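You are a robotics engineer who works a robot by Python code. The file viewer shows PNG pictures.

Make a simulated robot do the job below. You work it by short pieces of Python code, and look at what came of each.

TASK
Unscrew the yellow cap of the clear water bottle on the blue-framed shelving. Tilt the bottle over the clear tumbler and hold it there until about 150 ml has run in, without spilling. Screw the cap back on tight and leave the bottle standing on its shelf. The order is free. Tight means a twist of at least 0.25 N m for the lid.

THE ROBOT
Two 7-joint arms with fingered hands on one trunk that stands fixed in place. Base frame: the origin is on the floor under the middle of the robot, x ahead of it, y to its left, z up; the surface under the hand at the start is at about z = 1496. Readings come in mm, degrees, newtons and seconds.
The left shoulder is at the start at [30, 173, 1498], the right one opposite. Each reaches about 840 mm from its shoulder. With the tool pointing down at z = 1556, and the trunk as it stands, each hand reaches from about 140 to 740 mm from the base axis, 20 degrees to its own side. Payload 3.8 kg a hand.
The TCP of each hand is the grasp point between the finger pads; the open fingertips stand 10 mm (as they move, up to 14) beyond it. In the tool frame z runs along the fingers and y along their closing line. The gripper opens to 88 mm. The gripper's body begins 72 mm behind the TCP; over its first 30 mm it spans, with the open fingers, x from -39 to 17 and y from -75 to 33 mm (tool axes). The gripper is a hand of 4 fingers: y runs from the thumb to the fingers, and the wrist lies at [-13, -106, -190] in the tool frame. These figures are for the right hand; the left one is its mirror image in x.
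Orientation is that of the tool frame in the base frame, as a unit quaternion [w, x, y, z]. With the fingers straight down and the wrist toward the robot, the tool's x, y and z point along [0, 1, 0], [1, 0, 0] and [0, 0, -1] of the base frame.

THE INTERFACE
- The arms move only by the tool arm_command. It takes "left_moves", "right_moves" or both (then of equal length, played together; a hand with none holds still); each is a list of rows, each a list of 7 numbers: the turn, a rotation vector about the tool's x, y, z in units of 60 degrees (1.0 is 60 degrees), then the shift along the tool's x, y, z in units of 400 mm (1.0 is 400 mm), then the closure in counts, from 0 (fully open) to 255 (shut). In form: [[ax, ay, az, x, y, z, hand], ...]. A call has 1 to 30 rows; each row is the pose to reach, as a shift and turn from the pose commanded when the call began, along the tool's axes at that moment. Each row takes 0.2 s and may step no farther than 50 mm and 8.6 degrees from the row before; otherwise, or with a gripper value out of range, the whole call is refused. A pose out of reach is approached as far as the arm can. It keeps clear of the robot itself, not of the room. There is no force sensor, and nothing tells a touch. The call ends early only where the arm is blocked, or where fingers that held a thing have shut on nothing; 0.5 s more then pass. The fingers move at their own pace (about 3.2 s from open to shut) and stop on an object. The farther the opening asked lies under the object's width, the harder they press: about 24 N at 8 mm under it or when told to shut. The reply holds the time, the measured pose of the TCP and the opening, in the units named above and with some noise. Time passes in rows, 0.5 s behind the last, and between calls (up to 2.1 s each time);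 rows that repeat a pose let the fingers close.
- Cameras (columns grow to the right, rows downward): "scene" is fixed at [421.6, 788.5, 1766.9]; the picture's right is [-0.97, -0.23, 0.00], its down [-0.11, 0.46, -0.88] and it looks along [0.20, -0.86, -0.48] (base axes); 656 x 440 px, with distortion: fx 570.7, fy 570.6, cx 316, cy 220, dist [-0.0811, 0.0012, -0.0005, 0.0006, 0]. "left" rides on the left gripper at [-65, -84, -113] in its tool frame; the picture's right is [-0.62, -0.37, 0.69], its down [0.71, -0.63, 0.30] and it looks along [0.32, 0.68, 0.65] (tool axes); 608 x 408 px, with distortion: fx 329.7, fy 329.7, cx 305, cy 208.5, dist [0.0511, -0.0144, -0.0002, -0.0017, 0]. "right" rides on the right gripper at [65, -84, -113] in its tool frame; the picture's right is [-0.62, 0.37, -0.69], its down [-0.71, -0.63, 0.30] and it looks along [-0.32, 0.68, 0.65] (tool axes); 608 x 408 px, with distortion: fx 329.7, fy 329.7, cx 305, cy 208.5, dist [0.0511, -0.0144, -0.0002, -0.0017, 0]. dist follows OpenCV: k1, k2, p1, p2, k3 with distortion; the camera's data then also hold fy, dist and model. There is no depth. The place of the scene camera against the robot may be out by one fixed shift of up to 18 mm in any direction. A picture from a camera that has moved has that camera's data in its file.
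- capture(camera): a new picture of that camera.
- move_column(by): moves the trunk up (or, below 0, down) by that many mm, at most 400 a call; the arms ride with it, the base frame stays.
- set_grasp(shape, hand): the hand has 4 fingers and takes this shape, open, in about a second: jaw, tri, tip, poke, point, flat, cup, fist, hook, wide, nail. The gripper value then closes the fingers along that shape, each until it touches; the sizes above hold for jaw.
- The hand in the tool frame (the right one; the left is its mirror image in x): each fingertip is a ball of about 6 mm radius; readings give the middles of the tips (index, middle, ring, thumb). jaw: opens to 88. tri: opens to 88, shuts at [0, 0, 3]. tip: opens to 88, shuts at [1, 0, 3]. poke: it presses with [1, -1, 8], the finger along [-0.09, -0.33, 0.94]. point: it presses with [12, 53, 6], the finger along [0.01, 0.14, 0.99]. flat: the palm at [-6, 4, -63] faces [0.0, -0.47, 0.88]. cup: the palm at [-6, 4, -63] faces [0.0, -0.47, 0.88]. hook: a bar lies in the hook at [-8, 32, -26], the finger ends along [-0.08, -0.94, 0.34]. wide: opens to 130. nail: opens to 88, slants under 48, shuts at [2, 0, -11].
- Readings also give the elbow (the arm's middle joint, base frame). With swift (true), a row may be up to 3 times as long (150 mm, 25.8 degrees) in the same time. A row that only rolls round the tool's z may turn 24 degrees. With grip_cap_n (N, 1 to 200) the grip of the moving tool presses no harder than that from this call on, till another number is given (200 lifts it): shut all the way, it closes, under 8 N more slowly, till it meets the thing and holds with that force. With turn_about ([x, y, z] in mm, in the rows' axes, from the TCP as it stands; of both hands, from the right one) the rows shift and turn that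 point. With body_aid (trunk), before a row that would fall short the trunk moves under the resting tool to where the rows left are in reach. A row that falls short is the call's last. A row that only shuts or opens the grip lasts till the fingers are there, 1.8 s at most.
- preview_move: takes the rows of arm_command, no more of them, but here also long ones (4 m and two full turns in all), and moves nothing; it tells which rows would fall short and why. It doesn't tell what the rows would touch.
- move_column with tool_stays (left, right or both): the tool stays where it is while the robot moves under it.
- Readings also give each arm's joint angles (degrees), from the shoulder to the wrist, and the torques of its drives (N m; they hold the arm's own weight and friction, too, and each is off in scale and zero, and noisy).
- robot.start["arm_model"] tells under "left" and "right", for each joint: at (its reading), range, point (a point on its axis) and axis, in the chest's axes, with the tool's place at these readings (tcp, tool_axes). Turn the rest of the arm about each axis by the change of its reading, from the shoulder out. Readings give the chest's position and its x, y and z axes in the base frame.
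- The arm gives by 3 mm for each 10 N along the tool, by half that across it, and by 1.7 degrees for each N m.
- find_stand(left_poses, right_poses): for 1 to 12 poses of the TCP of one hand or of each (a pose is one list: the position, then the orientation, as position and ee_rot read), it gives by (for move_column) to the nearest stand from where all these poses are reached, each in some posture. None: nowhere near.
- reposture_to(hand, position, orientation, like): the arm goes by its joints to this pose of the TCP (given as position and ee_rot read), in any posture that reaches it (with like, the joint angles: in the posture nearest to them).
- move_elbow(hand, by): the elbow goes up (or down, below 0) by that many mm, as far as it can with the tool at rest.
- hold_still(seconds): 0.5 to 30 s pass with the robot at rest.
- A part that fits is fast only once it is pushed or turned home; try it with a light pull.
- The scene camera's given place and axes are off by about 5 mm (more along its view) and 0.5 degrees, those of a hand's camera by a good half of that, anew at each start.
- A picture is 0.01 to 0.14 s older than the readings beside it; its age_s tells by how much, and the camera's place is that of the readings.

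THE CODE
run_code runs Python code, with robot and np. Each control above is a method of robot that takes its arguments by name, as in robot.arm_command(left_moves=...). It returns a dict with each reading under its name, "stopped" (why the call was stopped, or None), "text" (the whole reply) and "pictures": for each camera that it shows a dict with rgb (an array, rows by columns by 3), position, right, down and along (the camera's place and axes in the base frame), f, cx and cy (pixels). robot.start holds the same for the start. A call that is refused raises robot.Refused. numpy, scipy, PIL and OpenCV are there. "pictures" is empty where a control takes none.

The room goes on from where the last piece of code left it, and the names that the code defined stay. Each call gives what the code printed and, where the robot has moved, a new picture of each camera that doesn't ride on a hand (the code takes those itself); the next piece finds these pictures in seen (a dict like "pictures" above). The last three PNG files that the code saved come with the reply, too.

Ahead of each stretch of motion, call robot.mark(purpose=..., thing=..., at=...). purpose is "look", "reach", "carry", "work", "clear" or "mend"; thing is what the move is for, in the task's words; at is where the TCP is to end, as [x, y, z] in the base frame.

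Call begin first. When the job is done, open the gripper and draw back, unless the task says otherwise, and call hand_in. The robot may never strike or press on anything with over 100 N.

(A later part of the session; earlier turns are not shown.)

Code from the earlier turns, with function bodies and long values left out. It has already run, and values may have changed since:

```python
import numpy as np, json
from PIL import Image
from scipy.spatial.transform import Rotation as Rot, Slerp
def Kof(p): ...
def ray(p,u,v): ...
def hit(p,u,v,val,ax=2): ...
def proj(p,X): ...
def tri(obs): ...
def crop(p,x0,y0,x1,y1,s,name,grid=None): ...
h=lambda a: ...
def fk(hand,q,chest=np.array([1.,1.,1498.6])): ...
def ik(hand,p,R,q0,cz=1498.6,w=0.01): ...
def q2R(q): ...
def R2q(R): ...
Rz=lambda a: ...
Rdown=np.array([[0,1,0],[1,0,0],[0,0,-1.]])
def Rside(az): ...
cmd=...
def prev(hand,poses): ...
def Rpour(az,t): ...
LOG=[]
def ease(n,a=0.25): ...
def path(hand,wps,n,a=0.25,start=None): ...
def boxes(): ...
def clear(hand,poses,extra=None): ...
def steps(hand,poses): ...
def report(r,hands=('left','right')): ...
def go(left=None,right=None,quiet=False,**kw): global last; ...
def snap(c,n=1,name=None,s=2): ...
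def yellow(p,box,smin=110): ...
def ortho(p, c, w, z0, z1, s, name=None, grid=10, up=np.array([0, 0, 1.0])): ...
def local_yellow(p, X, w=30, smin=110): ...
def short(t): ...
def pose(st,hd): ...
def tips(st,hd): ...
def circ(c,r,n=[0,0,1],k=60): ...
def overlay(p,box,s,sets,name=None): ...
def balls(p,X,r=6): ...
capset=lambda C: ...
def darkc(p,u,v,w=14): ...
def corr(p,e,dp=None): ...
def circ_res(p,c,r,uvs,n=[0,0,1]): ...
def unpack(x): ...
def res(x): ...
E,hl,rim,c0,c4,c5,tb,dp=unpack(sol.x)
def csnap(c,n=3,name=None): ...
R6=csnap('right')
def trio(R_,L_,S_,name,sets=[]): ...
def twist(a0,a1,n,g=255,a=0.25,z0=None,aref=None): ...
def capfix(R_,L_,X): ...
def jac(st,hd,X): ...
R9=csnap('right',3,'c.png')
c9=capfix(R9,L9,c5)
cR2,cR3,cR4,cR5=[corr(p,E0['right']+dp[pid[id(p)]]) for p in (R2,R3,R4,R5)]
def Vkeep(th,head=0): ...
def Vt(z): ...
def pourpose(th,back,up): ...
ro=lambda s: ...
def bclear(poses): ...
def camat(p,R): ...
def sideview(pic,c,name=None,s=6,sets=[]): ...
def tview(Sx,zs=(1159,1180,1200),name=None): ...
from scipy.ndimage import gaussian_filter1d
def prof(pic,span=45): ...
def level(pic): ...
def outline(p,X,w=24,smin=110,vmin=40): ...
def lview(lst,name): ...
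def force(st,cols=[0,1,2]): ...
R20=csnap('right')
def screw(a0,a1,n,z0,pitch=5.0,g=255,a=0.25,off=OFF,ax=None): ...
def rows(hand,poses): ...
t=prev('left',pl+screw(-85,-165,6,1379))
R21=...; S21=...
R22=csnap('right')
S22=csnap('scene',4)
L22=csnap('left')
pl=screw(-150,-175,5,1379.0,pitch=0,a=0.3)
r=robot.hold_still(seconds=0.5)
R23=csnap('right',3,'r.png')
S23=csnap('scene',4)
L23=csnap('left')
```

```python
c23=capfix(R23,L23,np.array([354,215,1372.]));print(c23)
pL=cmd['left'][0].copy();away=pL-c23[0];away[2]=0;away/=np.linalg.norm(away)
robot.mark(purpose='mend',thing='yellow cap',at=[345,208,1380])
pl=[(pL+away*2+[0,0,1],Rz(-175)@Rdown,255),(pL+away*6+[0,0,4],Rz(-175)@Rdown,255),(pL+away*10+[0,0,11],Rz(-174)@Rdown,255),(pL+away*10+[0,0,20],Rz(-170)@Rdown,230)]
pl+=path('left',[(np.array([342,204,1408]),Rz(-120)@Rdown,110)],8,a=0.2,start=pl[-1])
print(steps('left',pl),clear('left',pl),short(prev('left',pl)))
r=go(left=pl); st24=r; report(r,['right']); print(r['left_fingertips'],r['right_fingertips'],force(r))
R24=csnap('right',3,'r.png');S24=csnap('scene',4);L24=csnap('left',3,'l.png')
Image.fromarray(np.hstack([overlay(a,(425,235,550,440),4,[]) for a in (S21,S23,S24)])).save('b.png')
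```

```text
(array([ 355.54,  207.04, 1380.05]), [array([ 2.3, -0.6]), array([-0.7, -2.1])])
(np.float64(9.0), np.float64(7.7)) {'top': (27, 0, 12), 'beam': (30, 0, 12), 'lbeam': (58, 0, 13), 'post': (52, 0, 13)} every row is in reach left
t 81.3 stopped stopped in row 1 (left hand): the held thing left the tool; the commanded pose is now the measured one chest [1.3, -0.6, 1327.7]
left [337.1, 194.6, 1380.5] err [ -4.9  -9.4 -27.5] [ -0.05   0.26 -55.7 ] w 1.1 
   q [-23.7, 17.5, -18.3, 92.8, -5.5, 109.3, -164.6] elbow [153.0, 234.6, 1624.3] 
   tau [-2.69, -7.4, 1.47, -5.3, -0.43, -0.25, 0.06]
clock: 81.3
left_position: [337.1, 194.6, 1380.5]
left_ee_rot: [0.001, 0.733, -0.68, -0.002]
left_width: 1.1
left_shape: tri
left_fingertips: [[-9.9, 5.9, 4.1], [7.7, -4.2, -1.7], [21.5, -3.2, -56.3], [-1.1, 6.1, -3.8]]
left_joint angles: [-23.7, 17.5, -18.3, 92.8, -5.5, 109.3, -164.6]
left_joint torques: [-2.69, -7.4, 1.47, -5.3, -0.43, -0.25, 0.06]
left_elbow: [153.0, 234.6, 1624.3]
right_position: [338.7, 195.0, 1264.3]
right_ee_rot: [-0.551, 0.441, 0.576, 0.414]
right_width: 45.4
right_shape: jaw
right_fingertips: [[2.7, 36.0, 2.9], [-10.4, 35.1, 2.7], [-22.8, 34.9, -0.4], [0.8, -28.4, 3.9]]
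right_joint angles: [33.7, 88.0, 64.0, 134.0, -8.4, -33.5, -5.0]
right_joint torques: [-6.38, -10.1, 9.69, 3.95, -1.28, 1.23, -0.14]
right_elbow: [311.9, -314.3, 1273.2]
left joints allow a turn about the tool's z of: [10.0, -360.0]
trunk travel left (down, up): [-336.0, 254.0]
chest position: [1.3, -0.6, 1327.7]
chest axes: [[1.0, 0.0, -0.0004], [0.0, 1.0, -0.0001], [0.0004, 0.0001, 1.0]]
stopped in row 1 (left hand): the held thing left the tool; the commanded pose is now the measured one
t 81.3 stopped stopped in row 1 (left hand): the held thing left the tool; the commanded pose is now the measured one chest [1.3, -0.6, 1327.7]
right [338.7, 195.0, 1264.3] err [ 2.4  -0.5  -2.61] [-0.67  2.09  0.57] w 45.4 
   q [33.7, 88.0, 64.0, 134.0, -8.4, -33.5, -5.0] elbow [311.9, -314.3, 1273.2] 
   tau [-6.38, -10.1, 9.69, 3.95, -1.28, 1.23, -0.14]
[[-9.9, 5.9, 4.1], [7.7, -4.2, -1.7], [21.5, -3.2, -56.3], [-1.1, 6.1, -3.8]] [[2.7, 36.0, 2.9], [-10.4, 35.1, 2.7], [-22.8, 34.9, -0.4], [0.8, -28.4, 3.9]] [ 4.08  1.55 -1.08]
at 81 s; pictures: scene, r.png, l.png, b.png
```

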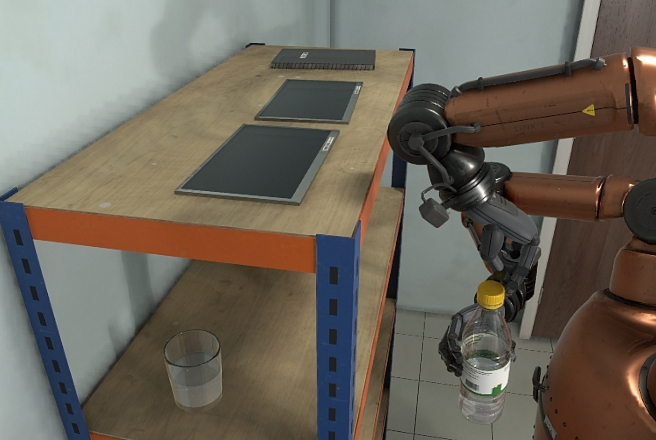

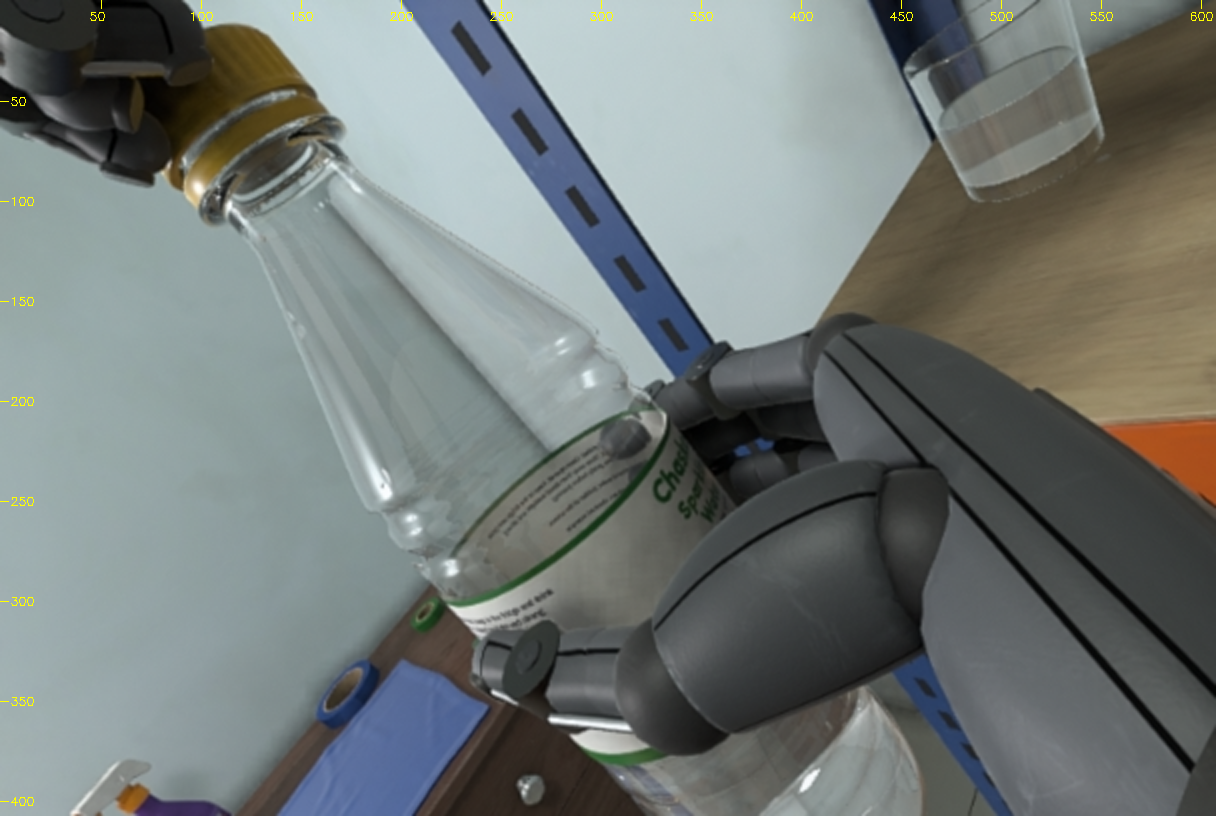

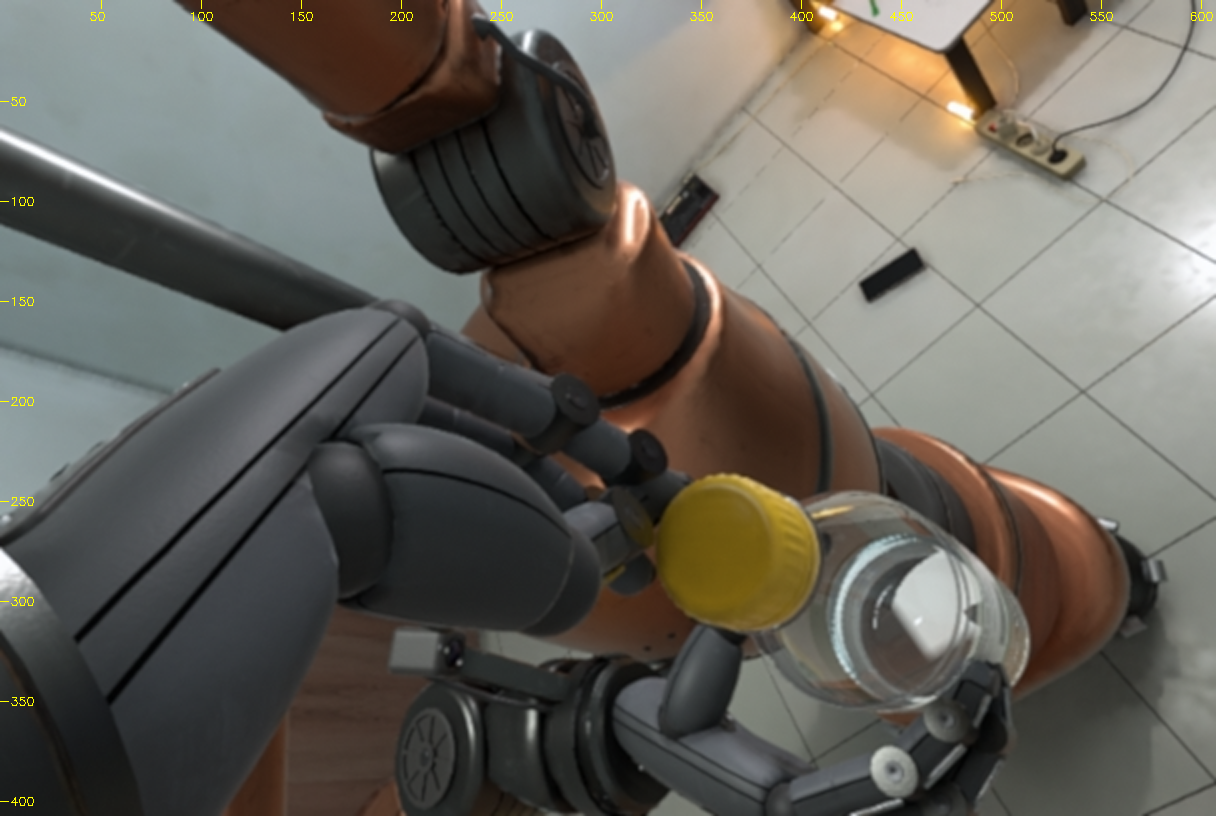

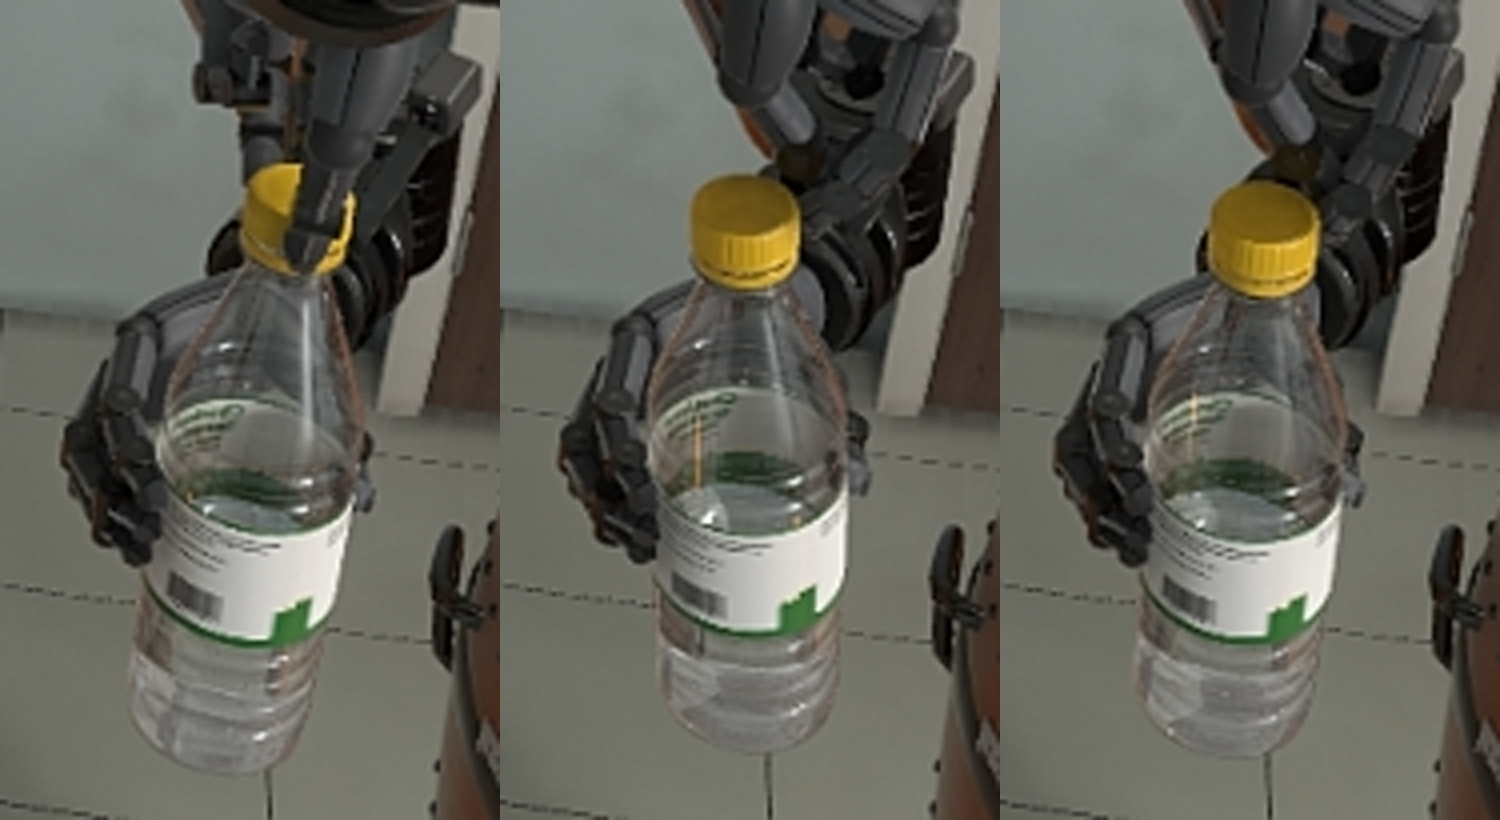

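```python
p,R=pose(st24,'left'); cmd['left']=[p,R,255]; pL=p.copy(); away=np.array([-0.55,-0.83,0])
pl=[(pL+away*3+[0,0,1],Rz(-175)@Rdown,245),(pL+away*8+[0,0,4],Rz(-175)@Rdown,240),(pL+away*12+[0,0,12],Rz(-174)@Rdown,230),(pL+away*12+[0,0,21],Rz(-170)@Rdown,215)]
pl+=path('left',[(np.array([342,204,1410]),Rz(-120)@Rdown,110)],8,a=0.2,start=pl[-1])
print(steps('left',pl),clear('left',pl),short(prev('left',pl)))
r=go(left=pl); st25=r; report(r,['right']); print(r['left_fingertips'],r['right_fingertips'],force(r))
R25=csnap('right',3,'r.png');S25=csnap('scene',4);L25=csnap('left',3,'l.png')
Image.fromarray(np.hstack([overlay(a,(425,235,550,440),4,[]) for a in (S21,S24,S25)])).save('b.png')
```

```text
(np.float64(9.0), np.float64(7.7)) {'top': (29, 0, 12), 'beam': (32, 0, 12), 'post': (55, 0, 13)} every row is in reach left
t 84.2 stopped None chest [1.2, -0.6, 1327.7]
left [341.8, 204.9, 1410.5] err [-0.2  0.9  0.5] [ 0.05 -0.25  0.09] w 47.7 
   q [-20.3, 7.9, -25.7, 93.6, 14.2, 97.8, -122.7] elbow [107.6, 268.4, 1630.2] 
   tau [-2.02, -5.45, 2.12, -4.47, 0.32, 0.24, 0.07]
t 84.2 stopped None chest [1.2, -0.6, 1327.7]
right [337.4, 193.4, 1264.5] err [ 1.1  -2.1  -2.41] [-0.25  1.06  0.91] w 45.6 
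   q [34.0, 88.5, 64.0, 134.1, -9.5, -33.3, -5.5] elbow [315.5, -317.5, 1267.7] 
   tau [-5.12, -10.78, 9.47, 1.55, -0.68, 0.09, 0.2]
[[-8.2, 29.9, 2.2], [7.6, 30.4, 3.6], [21.0, -5.7, -45.8], [0.7, -31.0, 2.1]] [[4.6, 33.8, 3.5], [-8.5, 33.9, 3.0], [-23.7, 34.1, 0.2], [2.1, -31.1, 3.2]] [-0.78 -1.16 -0.28]
at 84 s; pictures: scene, r.png, l.png, b.png
```

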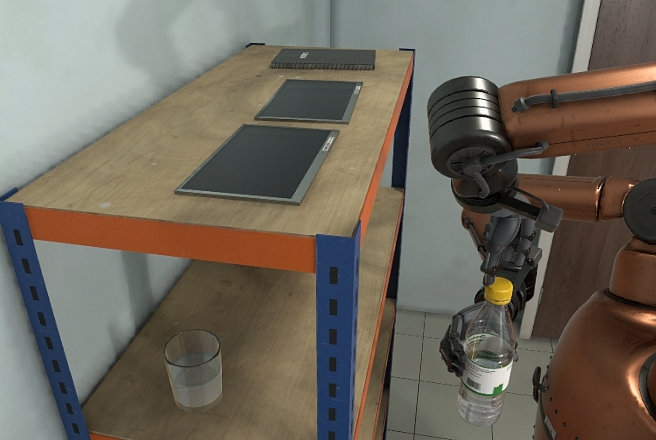

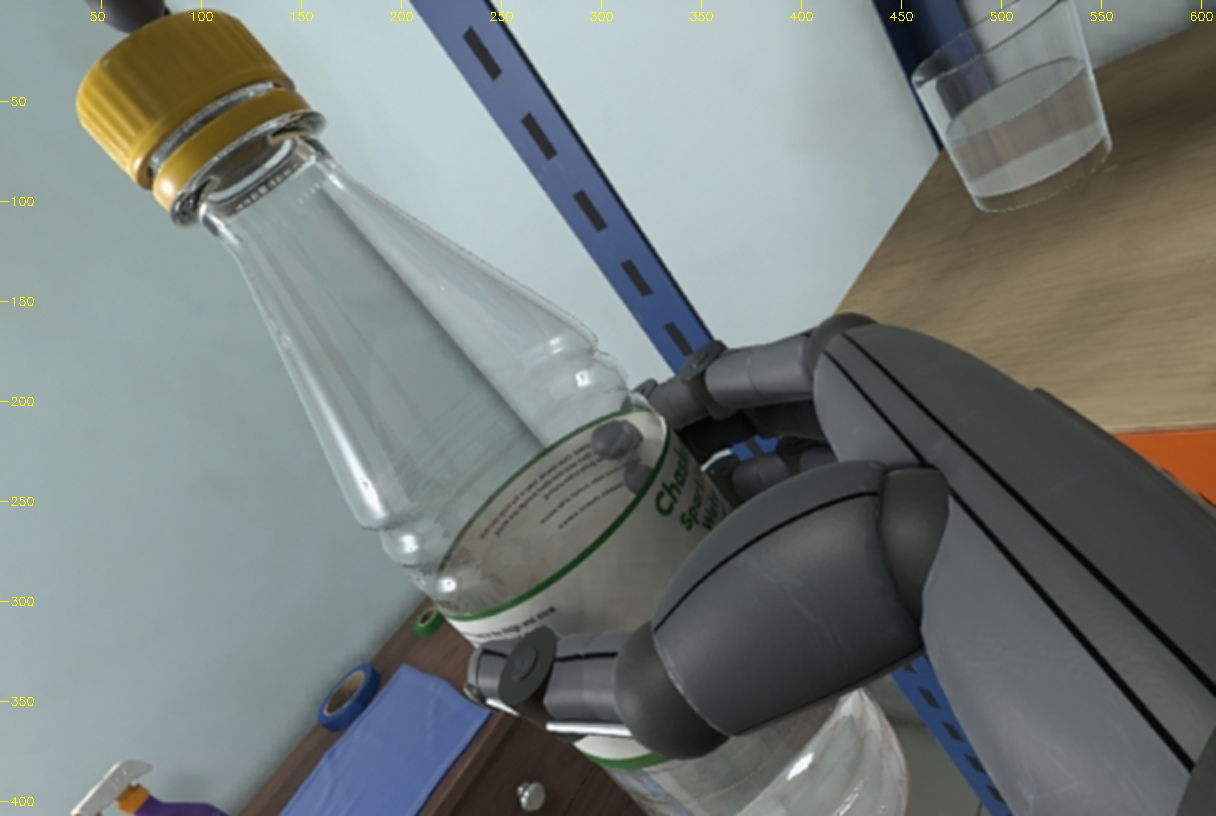

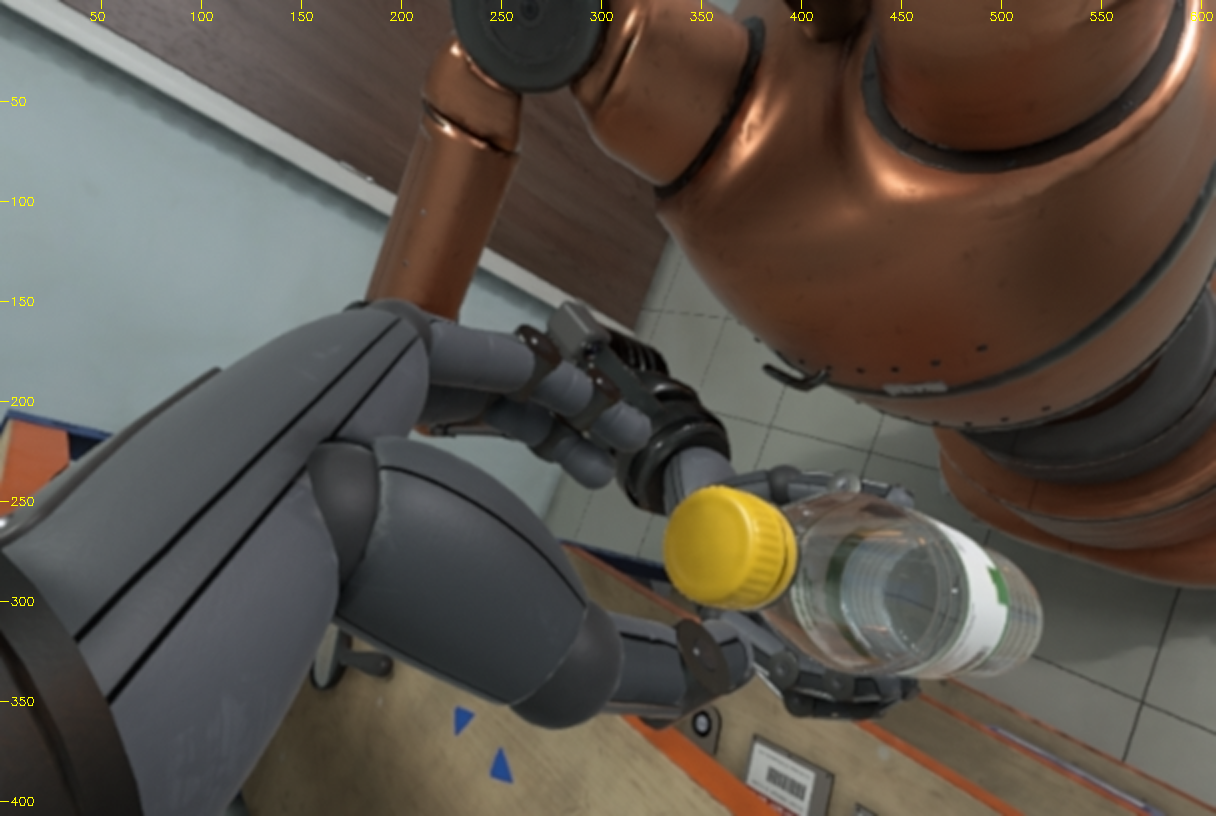

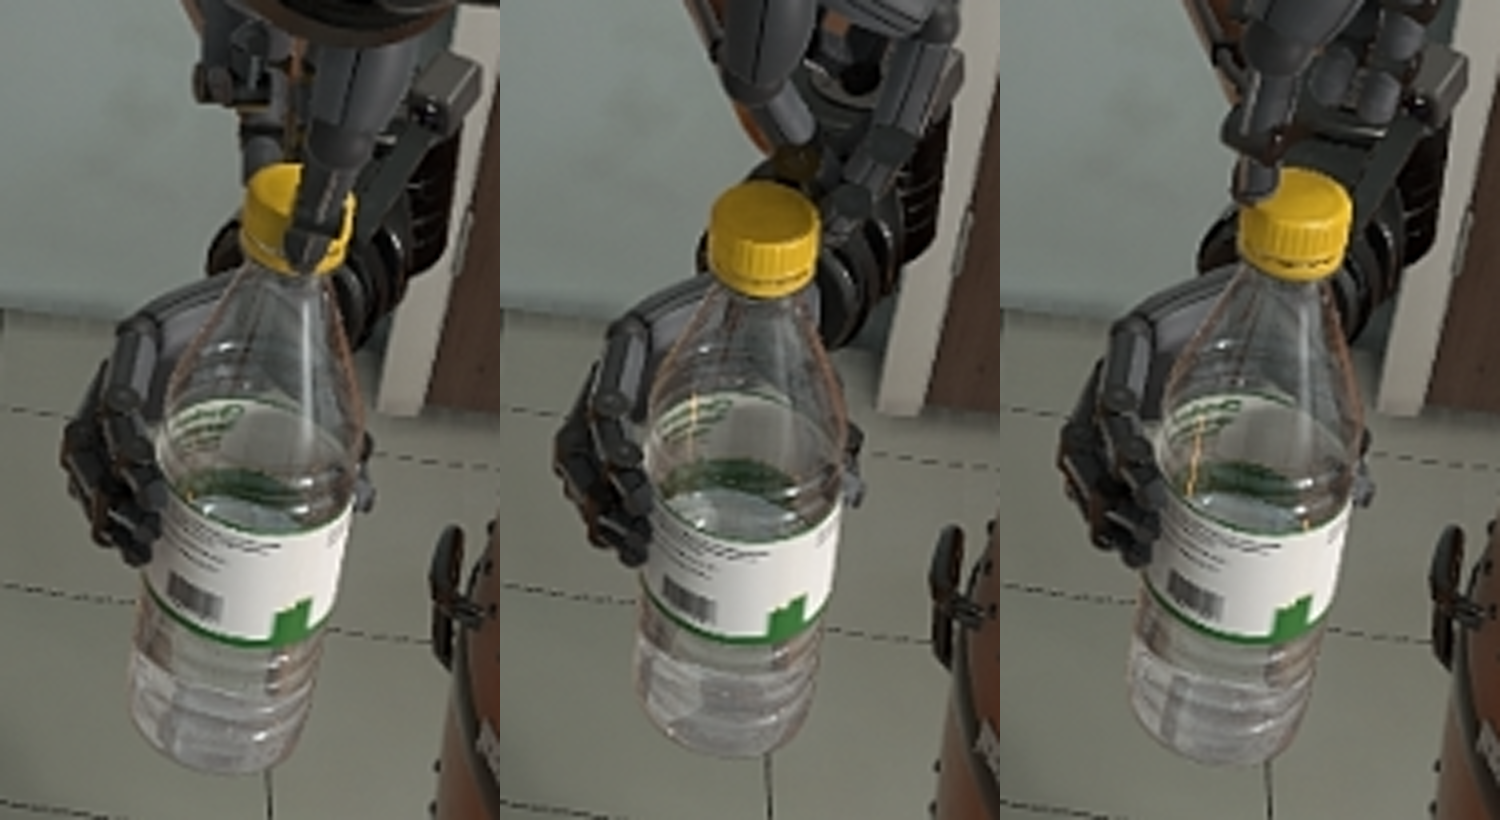

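```python
o=[(R25,*local_yellow(R25,np.array([340,196,1374.]))),(L25,*local_yellow(L25,np.array([340,196,1374.]),24,170)),(S25,*yellow(S25,(480,275,520,306),170))]
c25=tri(o);print(c25);c25=c25[0]
def edges(p,X):
    u=local_yellow(p,X);o_,d=ray(p,*u);X=o_+d*((X-o_)@d)
    im=ortho(p,X,20,-16,18,20,grid=None).astype(float);y=(im[...,0]-im[...,2])
    pr_=y[:,340:460].mean(1);g=gaussian_filter1d(pr_,4,order=1);zz=18-np.arange(len(g))/20
    out=[]
    for lo,hi,s in ((8,15,1),(-3.6,0,-1),(-6.5,-3,1),(-11,-7,-1)):
        m=(zz>lo)&(zz<hi);out.append(zz[m][np.argmax(s*g[m])])
    row=gaussian_filter1d(y[330:370].mean(0),4,order=1);wd=(row[600:].argmin()+600-row[:200].argmax())/20
    out=np.array(out)*31/wd
    return round(wd,2),out,'cap mid - ring mid',round((out[0]+out[1]-out[2]-out[3])/2,2),'gap',round(out[1]-out[2],2)
for n,p,X in (('R4',cR4,c4),('R5',cR5,c5),('R6',R6,c5),('R9',R9,c9[0]),('R25',R25,c25)): print(n,edges(p,X))
print([ (s['clock'],s['left_joint torques'][6]) for s in LOG])
```

```text
(array([ 339.49,  201.78, 1377.33]), [array([ 0. , -0.5]), array([ 0.7, -0.7]), array([-0.3, -0.1])])
R4 (np.float64(30.55), array([11.77, -1.83, -3.96, -8.17]), 'cap mid - ring mid', np.float64(11.04), 'gap', np.float64(2.13))
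R5 (np.float64(30.9), array([11.94, -1.96, -3.81, -8.18]), 'cap mid - ring mid', np.float64(10.99), 'gap', np.float64(1.86))
R6 (np.float64(31.3), array([11.88, -1.93, -3.81, -8.12]), 'cap mid - ring mid', np.float64(10.94), 'gap', np.float64(1.88))
R9 (np.float64(30.75), array([11.64, -2.07, -4.69, -9.02]), 'cap mid - ring mid', np.float64(11.64), 'gap', np.float64(2.62))
R25 (np.float64(31.45), array([11.29, -2.17, -4.14, -8.43]), 'cap mid - ring mid', np.float64(10.84), 'gap', np.float64(1.97))
[(4.5, 0.08), (7.2, 0.06), (9.7, 0.11), (13.1, 0.09), (20.3, 0.13), (21.7, 0.14), (23.6, 0.12), (25.3, 0.17), (27.5, 0.11), (29.3, 0.11), (31.6, 0.17), (35.2, 0.09), (36.3, 0.09), (42.5, 0.11), (43.1, 0.11), (46.0, 0.11), (50.0, 0.12), (57.0, 0.11), (61.4, 0.09), (67.7, 0.12), (69.0, 0.11), (70.6, 0.08), (71.6, 0.11), (72.5, 0.19), (76.4, -0.02), (78.5, -0.06), (80.0, 0.1), (81.3, 0.06), (84.2, 0.07)]
at 84 s; pictures: none, as the robot has not moved
```

```python
OFF2=np.array([0.7,-0.8,0]);AX2=c25[:2]+[0.1,-0.5];ZT=1380.8
def at(t,g=255): return (np.array([*AX2,ZT])-Rz(t)@Rdown@OFF2,Rz(t)@Rdown,g)
robot.mark(purpose='reach',thing='yellow cap',at=at(-120)[0].tolist())
r=go(left=path('left',[at(-120,125)],4,a=0.35)+[at(-120)],grip_cap_n=200); print(r['left_fingertips']); stb=r
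def twist_est(st):
    yl=np.degrees(Rot.from_matrix(q2R(st['left_ee_rot'])@cmd['left'][1].T).as_rotvec())[2]
    f=force(st,[0,1,2,5]); J=jac(st,'left',np.array([*AX2,1377.]))
    tq=-(st['left_joint torques'][6]-0.105)/J[6,5]
    print('J7 twist %.2f'%tq,'yaw lag %.2f'%yl,'right wrench',f,'w',st['left_width'],np.array(st['left_fingertips'])[[0,1,3],:2].tolist(),st['left_joint torques'][4:],st['right_joint torques'][4:])
    return tq
twist_est(r); robot.mark(purpose='work',thing='yellow cap',at=at(-120)[0].tolist())
pics2=[(csnap('right',1),csnap('left',1))];tqs=[];w0=r['left_width']
for t in (-124,-128,-132):
    r=go(left=[at(t)],quiet=True);tqs.append(twist_est(r));pics2.append((csnap('right',1),csnap('left',1)))
    if r['stopped'] or r['left_width']<w0-3.5 or tqs[-1]>0.4: break
Image.fromarray(np.vstack([np.hstack([overlay(a,(0,0,200,160),2,[]) for a,b in pics2]),np.hstack([overlay(b,(240,190,440,350),2,[]) for a,b in pics2])])).save('a.png')
```

```text
t 87.0 stopped None chest [1.3, -0.6, 1327.7]
left [338.4, 201.2, 1379.3] err [-0.18  0.26 -1.5 ] [ 0.05 -0.25  0.09] w 22.0 
   q [-19.4, 8.1, -25.7, 98.8, 13.9, 92.8, -124.9] elbow [109.7, 271.6, 1630.4] 
   tau [-2.57, -5.93, 2.28, -5.12, 0.31, 0.17, 0.08]
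[[-6.9, 15.2, 3.2], [7.6, 18.1, 3.9], [21.1, -6.1, -49.7], [-0.2, -20.2, 2.1]]
J7 twist 0.03 yaw lag 0.09 right wrench [-0.68 -1.39  0.32 -0.17] w 22.0 [[-6.9, 15.2], [7.6, 18.1], [-0.2, -20.2]] [0.31, 0.17, 0.08] [-0.59, 0.31, 0.16]
J7 twist -0.03 yaw lag 0.39 right wrench [-0.33 -1.12  0.35  0.02] w 21.9 [[-6.9, 15.2], [8.1, 16.4], [-0.1, -20.0]] [0.35, 0.19, 0.13] [-0.63, 0.16, 0.15]
J7 twist 0.07 yaw lag 0.70 right wrench [-0.48 -1.39 -0.09  0.  ] w 21.0 [[-8.0, 15.1], [6.7, 17.4], [-1.0, -18.9]] [0.22, 0.37, 0.05] [-0.65, 0.16, 0.17]
J7 twist 0.14 yaw lag 0.63 right wrench [-0.53 -0.32  1.27 -0.15] w 20.1 [[-6.0, 14.3], [8.6, 16.6], [-3.3, -19.4]] [0.09, 0.56, -0.01] [-0.55, 0.23, 0.18]
at 89 s; pictures: scene, a.png
```

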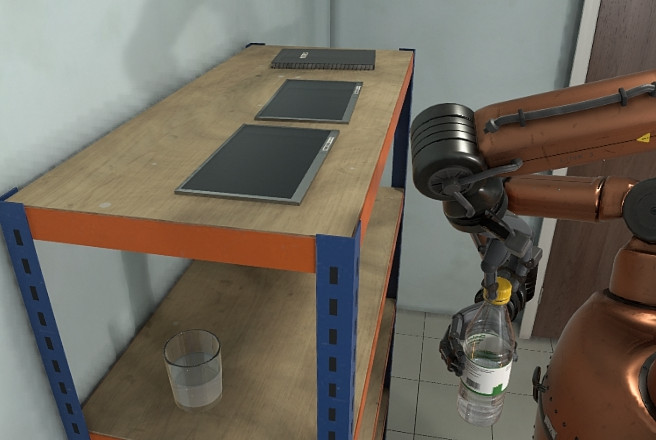

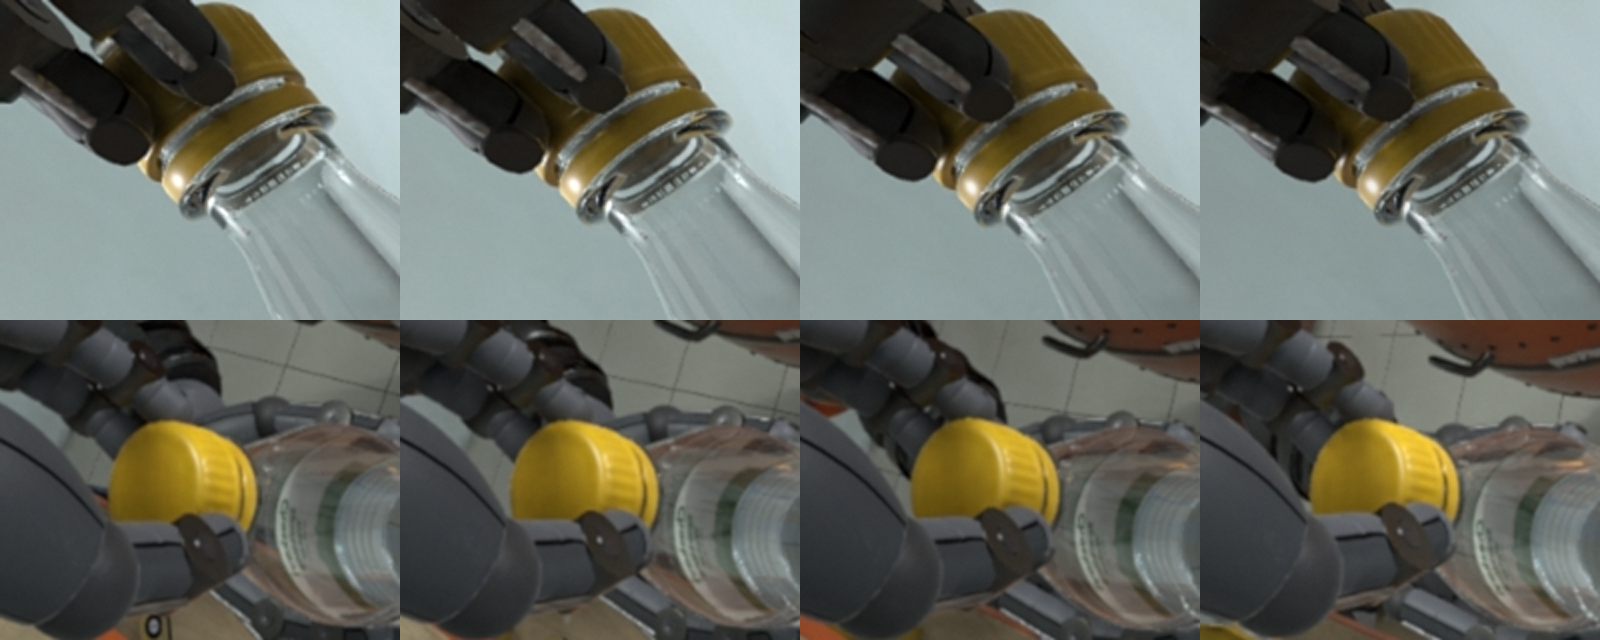

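```python
pics2=[pics2[-1]]
for t in (-136,-140,-143,-146):
    r=go(left=[at(t)],quiet=True);print(t,end=' ');tqs.append(twist_est(r));pics2.append((csnap('right',1),csnap('left',1)));tcur=t
    if r['stopped'] or r['left_width']<16.5 or tqs[-1]>0.37 or r['left_fingertips'][3][0]<-10.5: break
Image.fromarray(np.vstack([np.hstack([overlay(a,(0,0,200,160),2,[]) for a,b in pics2[-4:]]),np.hstack([overlay(b,(240,190,440,350),2,[]) for a,b in pics2[-4:]])])).save('a.png')
```

```text
-136 J7 twist 0.23 yaw lag 0.82 right wrench [-0.5  -0.76  0.83 -0.19] w 20.9 [[-6.0, 14.3], [9.6, 15.7], [-4.0, -18.4]] [-0.04, 0.47, -0.08] [-0.62, 0.33, 0.16]
-140 J7 twist 0.24 yaw lag 0.97 right wrench [-0.12  0.46  1.83 -0.25] w 20.9 [[-6.0, 14.3], [9.6, 15.7], [-4.0, -18.4]] [0.02, 0.58, -0.09] [-0.54, 0.39, 0.14]
-143 J7 twist 0.28 yaw lag 1.15 right wrench [ 0.18  1.54  2.71 -0.35] w 20.9 [[-6.0, 14.3], [9.6, 15.7], [-4.0, -18.4]] [0.01, 0.69, -0.12] [-0.54, 0.48, 0.13]
-146 J7 twist 0.41 yaw lag 1.23 right wrench [-0.08  0.86  2.01 -0.45] w 20.2 [[-7.5, 14.8], [9.0, 17.0], [-2.7, -18.7]] [-0.19, 0.73, -0.22] [-0.55, 0.57, 0.14]
at 91 s; pictures: scene, a.png
```

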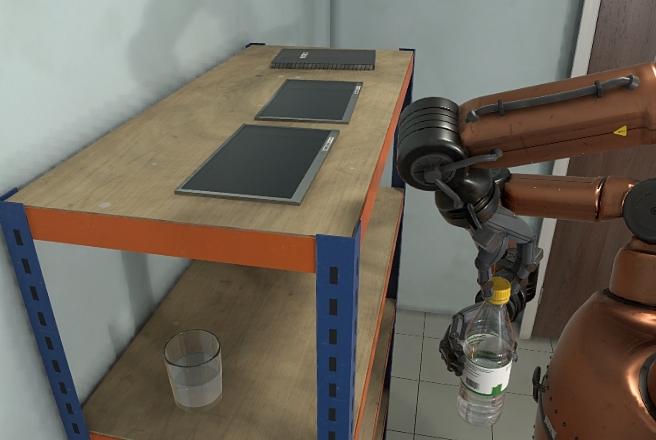

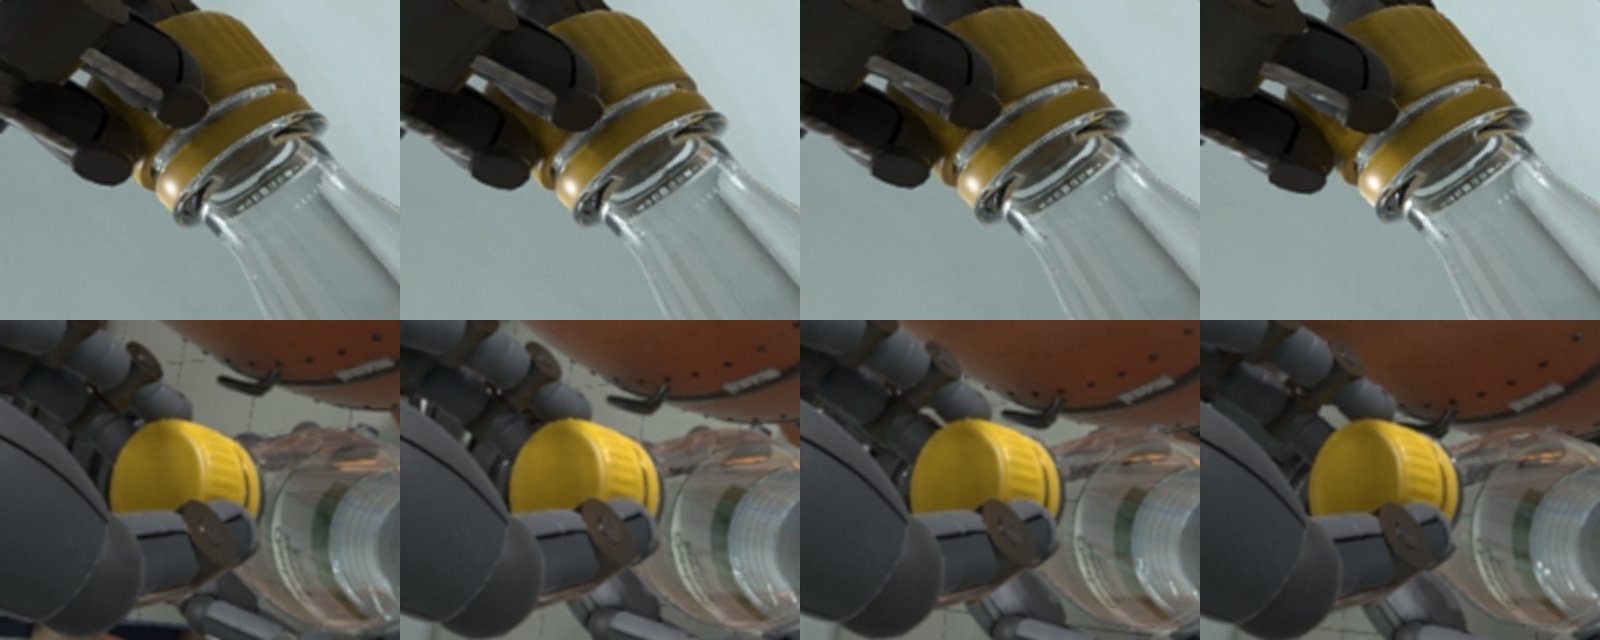

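```python
v=[]
for i in range(2):
    r=robot.hold_still(seconds=0.5); v.append(twist_est(r))
if np.mean(v)>0.32:
    robot.mark(purpose='clear',thing='yellow cap',at=[360,330,1440])
    r=go(left=[at(tcur,110)]); st26=r; report(r,['right']); print(r['left_fingertips'],r['right_fingertips'])
    R26=csnap('right',3,'r.png');S26=csnap('scene',4);L26=csnap('left',3); trio(R26,L26,S26,'b.png')
    o=[(R26,*local_yellow(R26,c25)),(L26,*local_yellow(L26,c25,24,170)),(S26,*yellow(S26,(480,275,520,306),170))]
    c26=tri(o);print(c26);c26=c26[0];print(edges(R26,c26))
```

```text
J7 twist 0.39 yaw lag 1.23 right wrench [-0.35  0.74  2.   -0.58] w 20.2 [[-7.5, 14.8], [9.0, 17.0], [-2.2, -19.3]] [-0.11, 0.69, -0.21] [-0.54, 0.67, 0.16]
J7 twist 0.41 yaw lag 1.23 right wrench [-0.03  1.24  2.79 -0.62] w 20.2 [[-7.5, 14.8], [9.0, 17.0], [-2.2, -19.3]] [-0.09, 0.69, -0.22] [-0.52, 0.75, 0.12]
t 93.6 stopped None chest [1.3, -0.6, 1327.7]
left [339.7, 202.1, 1380.6] err [ 1.17  0.69 -0.2 ] [-0.01 -0.26  0.46] w 50.6 
   q [-19.0, 14.0, -21.4, 93.4, 6.3, 103.3, -143.6] elbow [135.9, 255.6, 1622.6] 
   tau [-3.15, -7.24, 1.98, -4.57, 0.25, 0.43, 0.09]
t 93.6 stopped None chest [1.3, -0.6, 1327.7]
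right [336.7, 194.2, 1265.8] err [ 0.4  -1.3  -1.11] [-0.32  1.11  0.84] w 45.8 
   q [34.0, 88.5, 64.0, 134.1, -9.5, -33.3, -5.5] elbow [316.7, -316.7, 1268.5] 
   tau [-5.18, -10.56, 9.63, 1.53, -0.72, 0.15, 0.21]
[[-7.4, 31.3, 4.3], [7.0, 31.4, 4.5], [20.5, -6.0, -46.9], [0.0, -31.6, 2.3]] [[3.7, 34.2, 2.8], [-9.3, 34.6, 2.8], [-23.3, 34.2, 0.9], [0.2, -31.3, 3.5]]
(array([ 339.96,  204.58, 1379.46]), [array([ 2.8, -0.1]), array([ 1.5, -1.7]), array([ 0.1, -0.7])])
(np.float64(29.25), array([  9.11,  -2.97,  -3.97, -11.61]), 'cap mid - ring mid', np.float64(10.86), 'gap', np.float64(1.01))
at 94 s; pictures: scene, r.png, b.png
```

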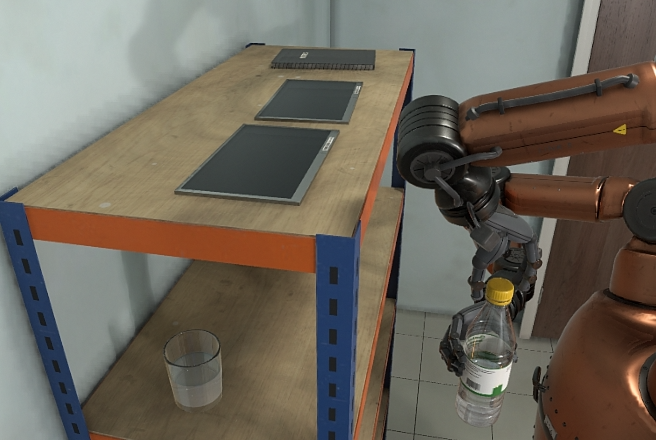

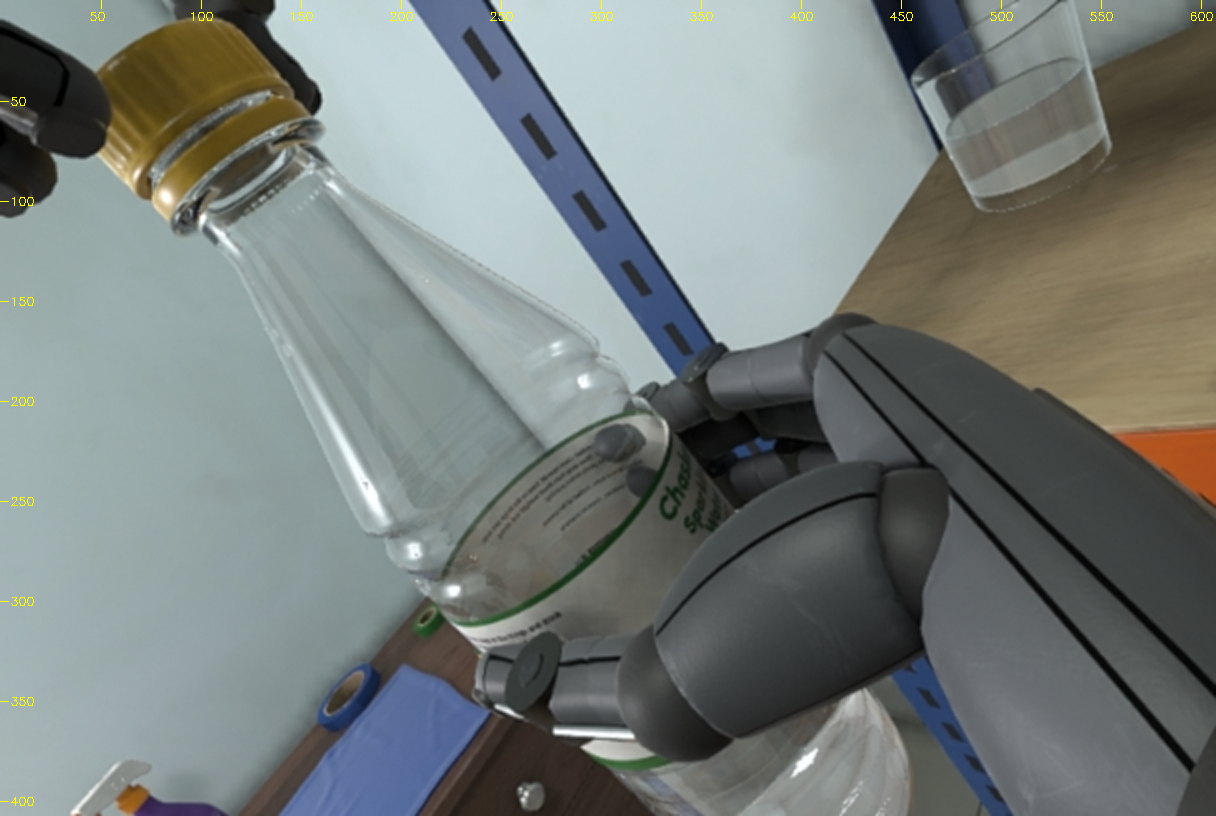

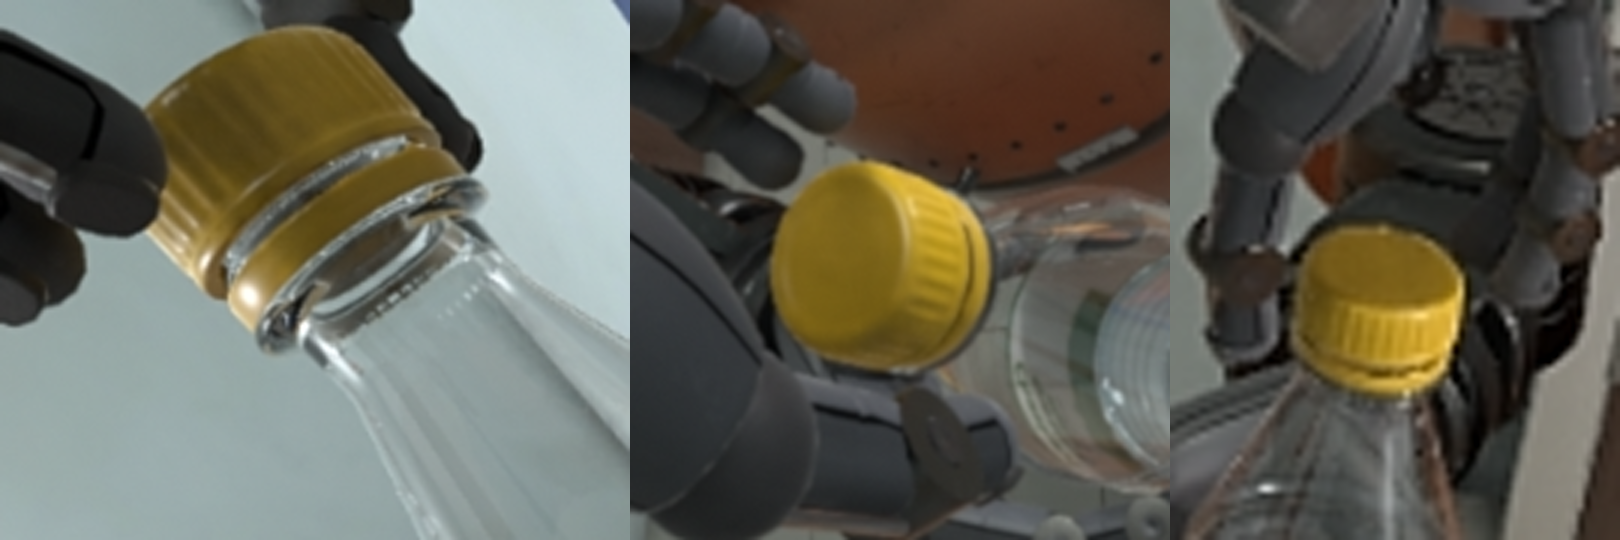

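```python
pR=np.mean([s['right_position'] for s in (st25,stb,st26)],0);RR=Rot.from_matrix([q2R(s['right_ee_rot']) for s in (st25,stb,st26)]).mean().as_matrix()
fl26=tri([(R26,372/3-.5,265/3-.5),(S26,465+(1374-1170)/6-.5,240+354/6-.5)]);print(fl26,RR.T@(fl26[0]-pR))
c26b=tri(o[1:]);print(c26b,RR.T@(c26b[0]-pR),RR.T@(c26-pR))
capT=np.array([109.5,3.3,0.3]);gT=np.array([0,1.5,-1.3]);axT=(capT-gT)/np.linalg.norm(capT-gT)
Cc=pR+RR@capT;a_=RR@axT;print(Cc,a_)
sets=[(circ(Cc+8*a_,15,a_),(255,0,0)),(circ(Cc-11.5*a_,16,a_),(0,0,255)),(circ(Cc-95.5*a_,32,a_),(255,0,0)),(circ(Cc-144*a_,32,a_),(255,0,0)),(circ(Cc-203*a_,30,a_),(255,0,0))]
Image.fromarray(np.hstack([overlay(R26,(0,0,470,408),2,sets),overlay(S26,(440,236,550,440),4,sets),overlay(L26,(280,136,520,408),3,sets)])).save('a.png')
```

```text
(array([ 337.5 ,  196.57, 1361.97]), [array([-0.1,  0.3]), array([-0.1, -0.1])]) [97.01  1.98 -2.09]
(array([ 339.38,  200.33, 1375.52]), [array([-0.1, -0.3]), array([-0.1,  0. ])]) [110.66   4.94   0.35] [114.77   6.7    4.08]
[ 337.84  199.78 1374.35] [-0.01  0.06  1.  ]
at 94 s; pictures: none, as the robot has not moved
```

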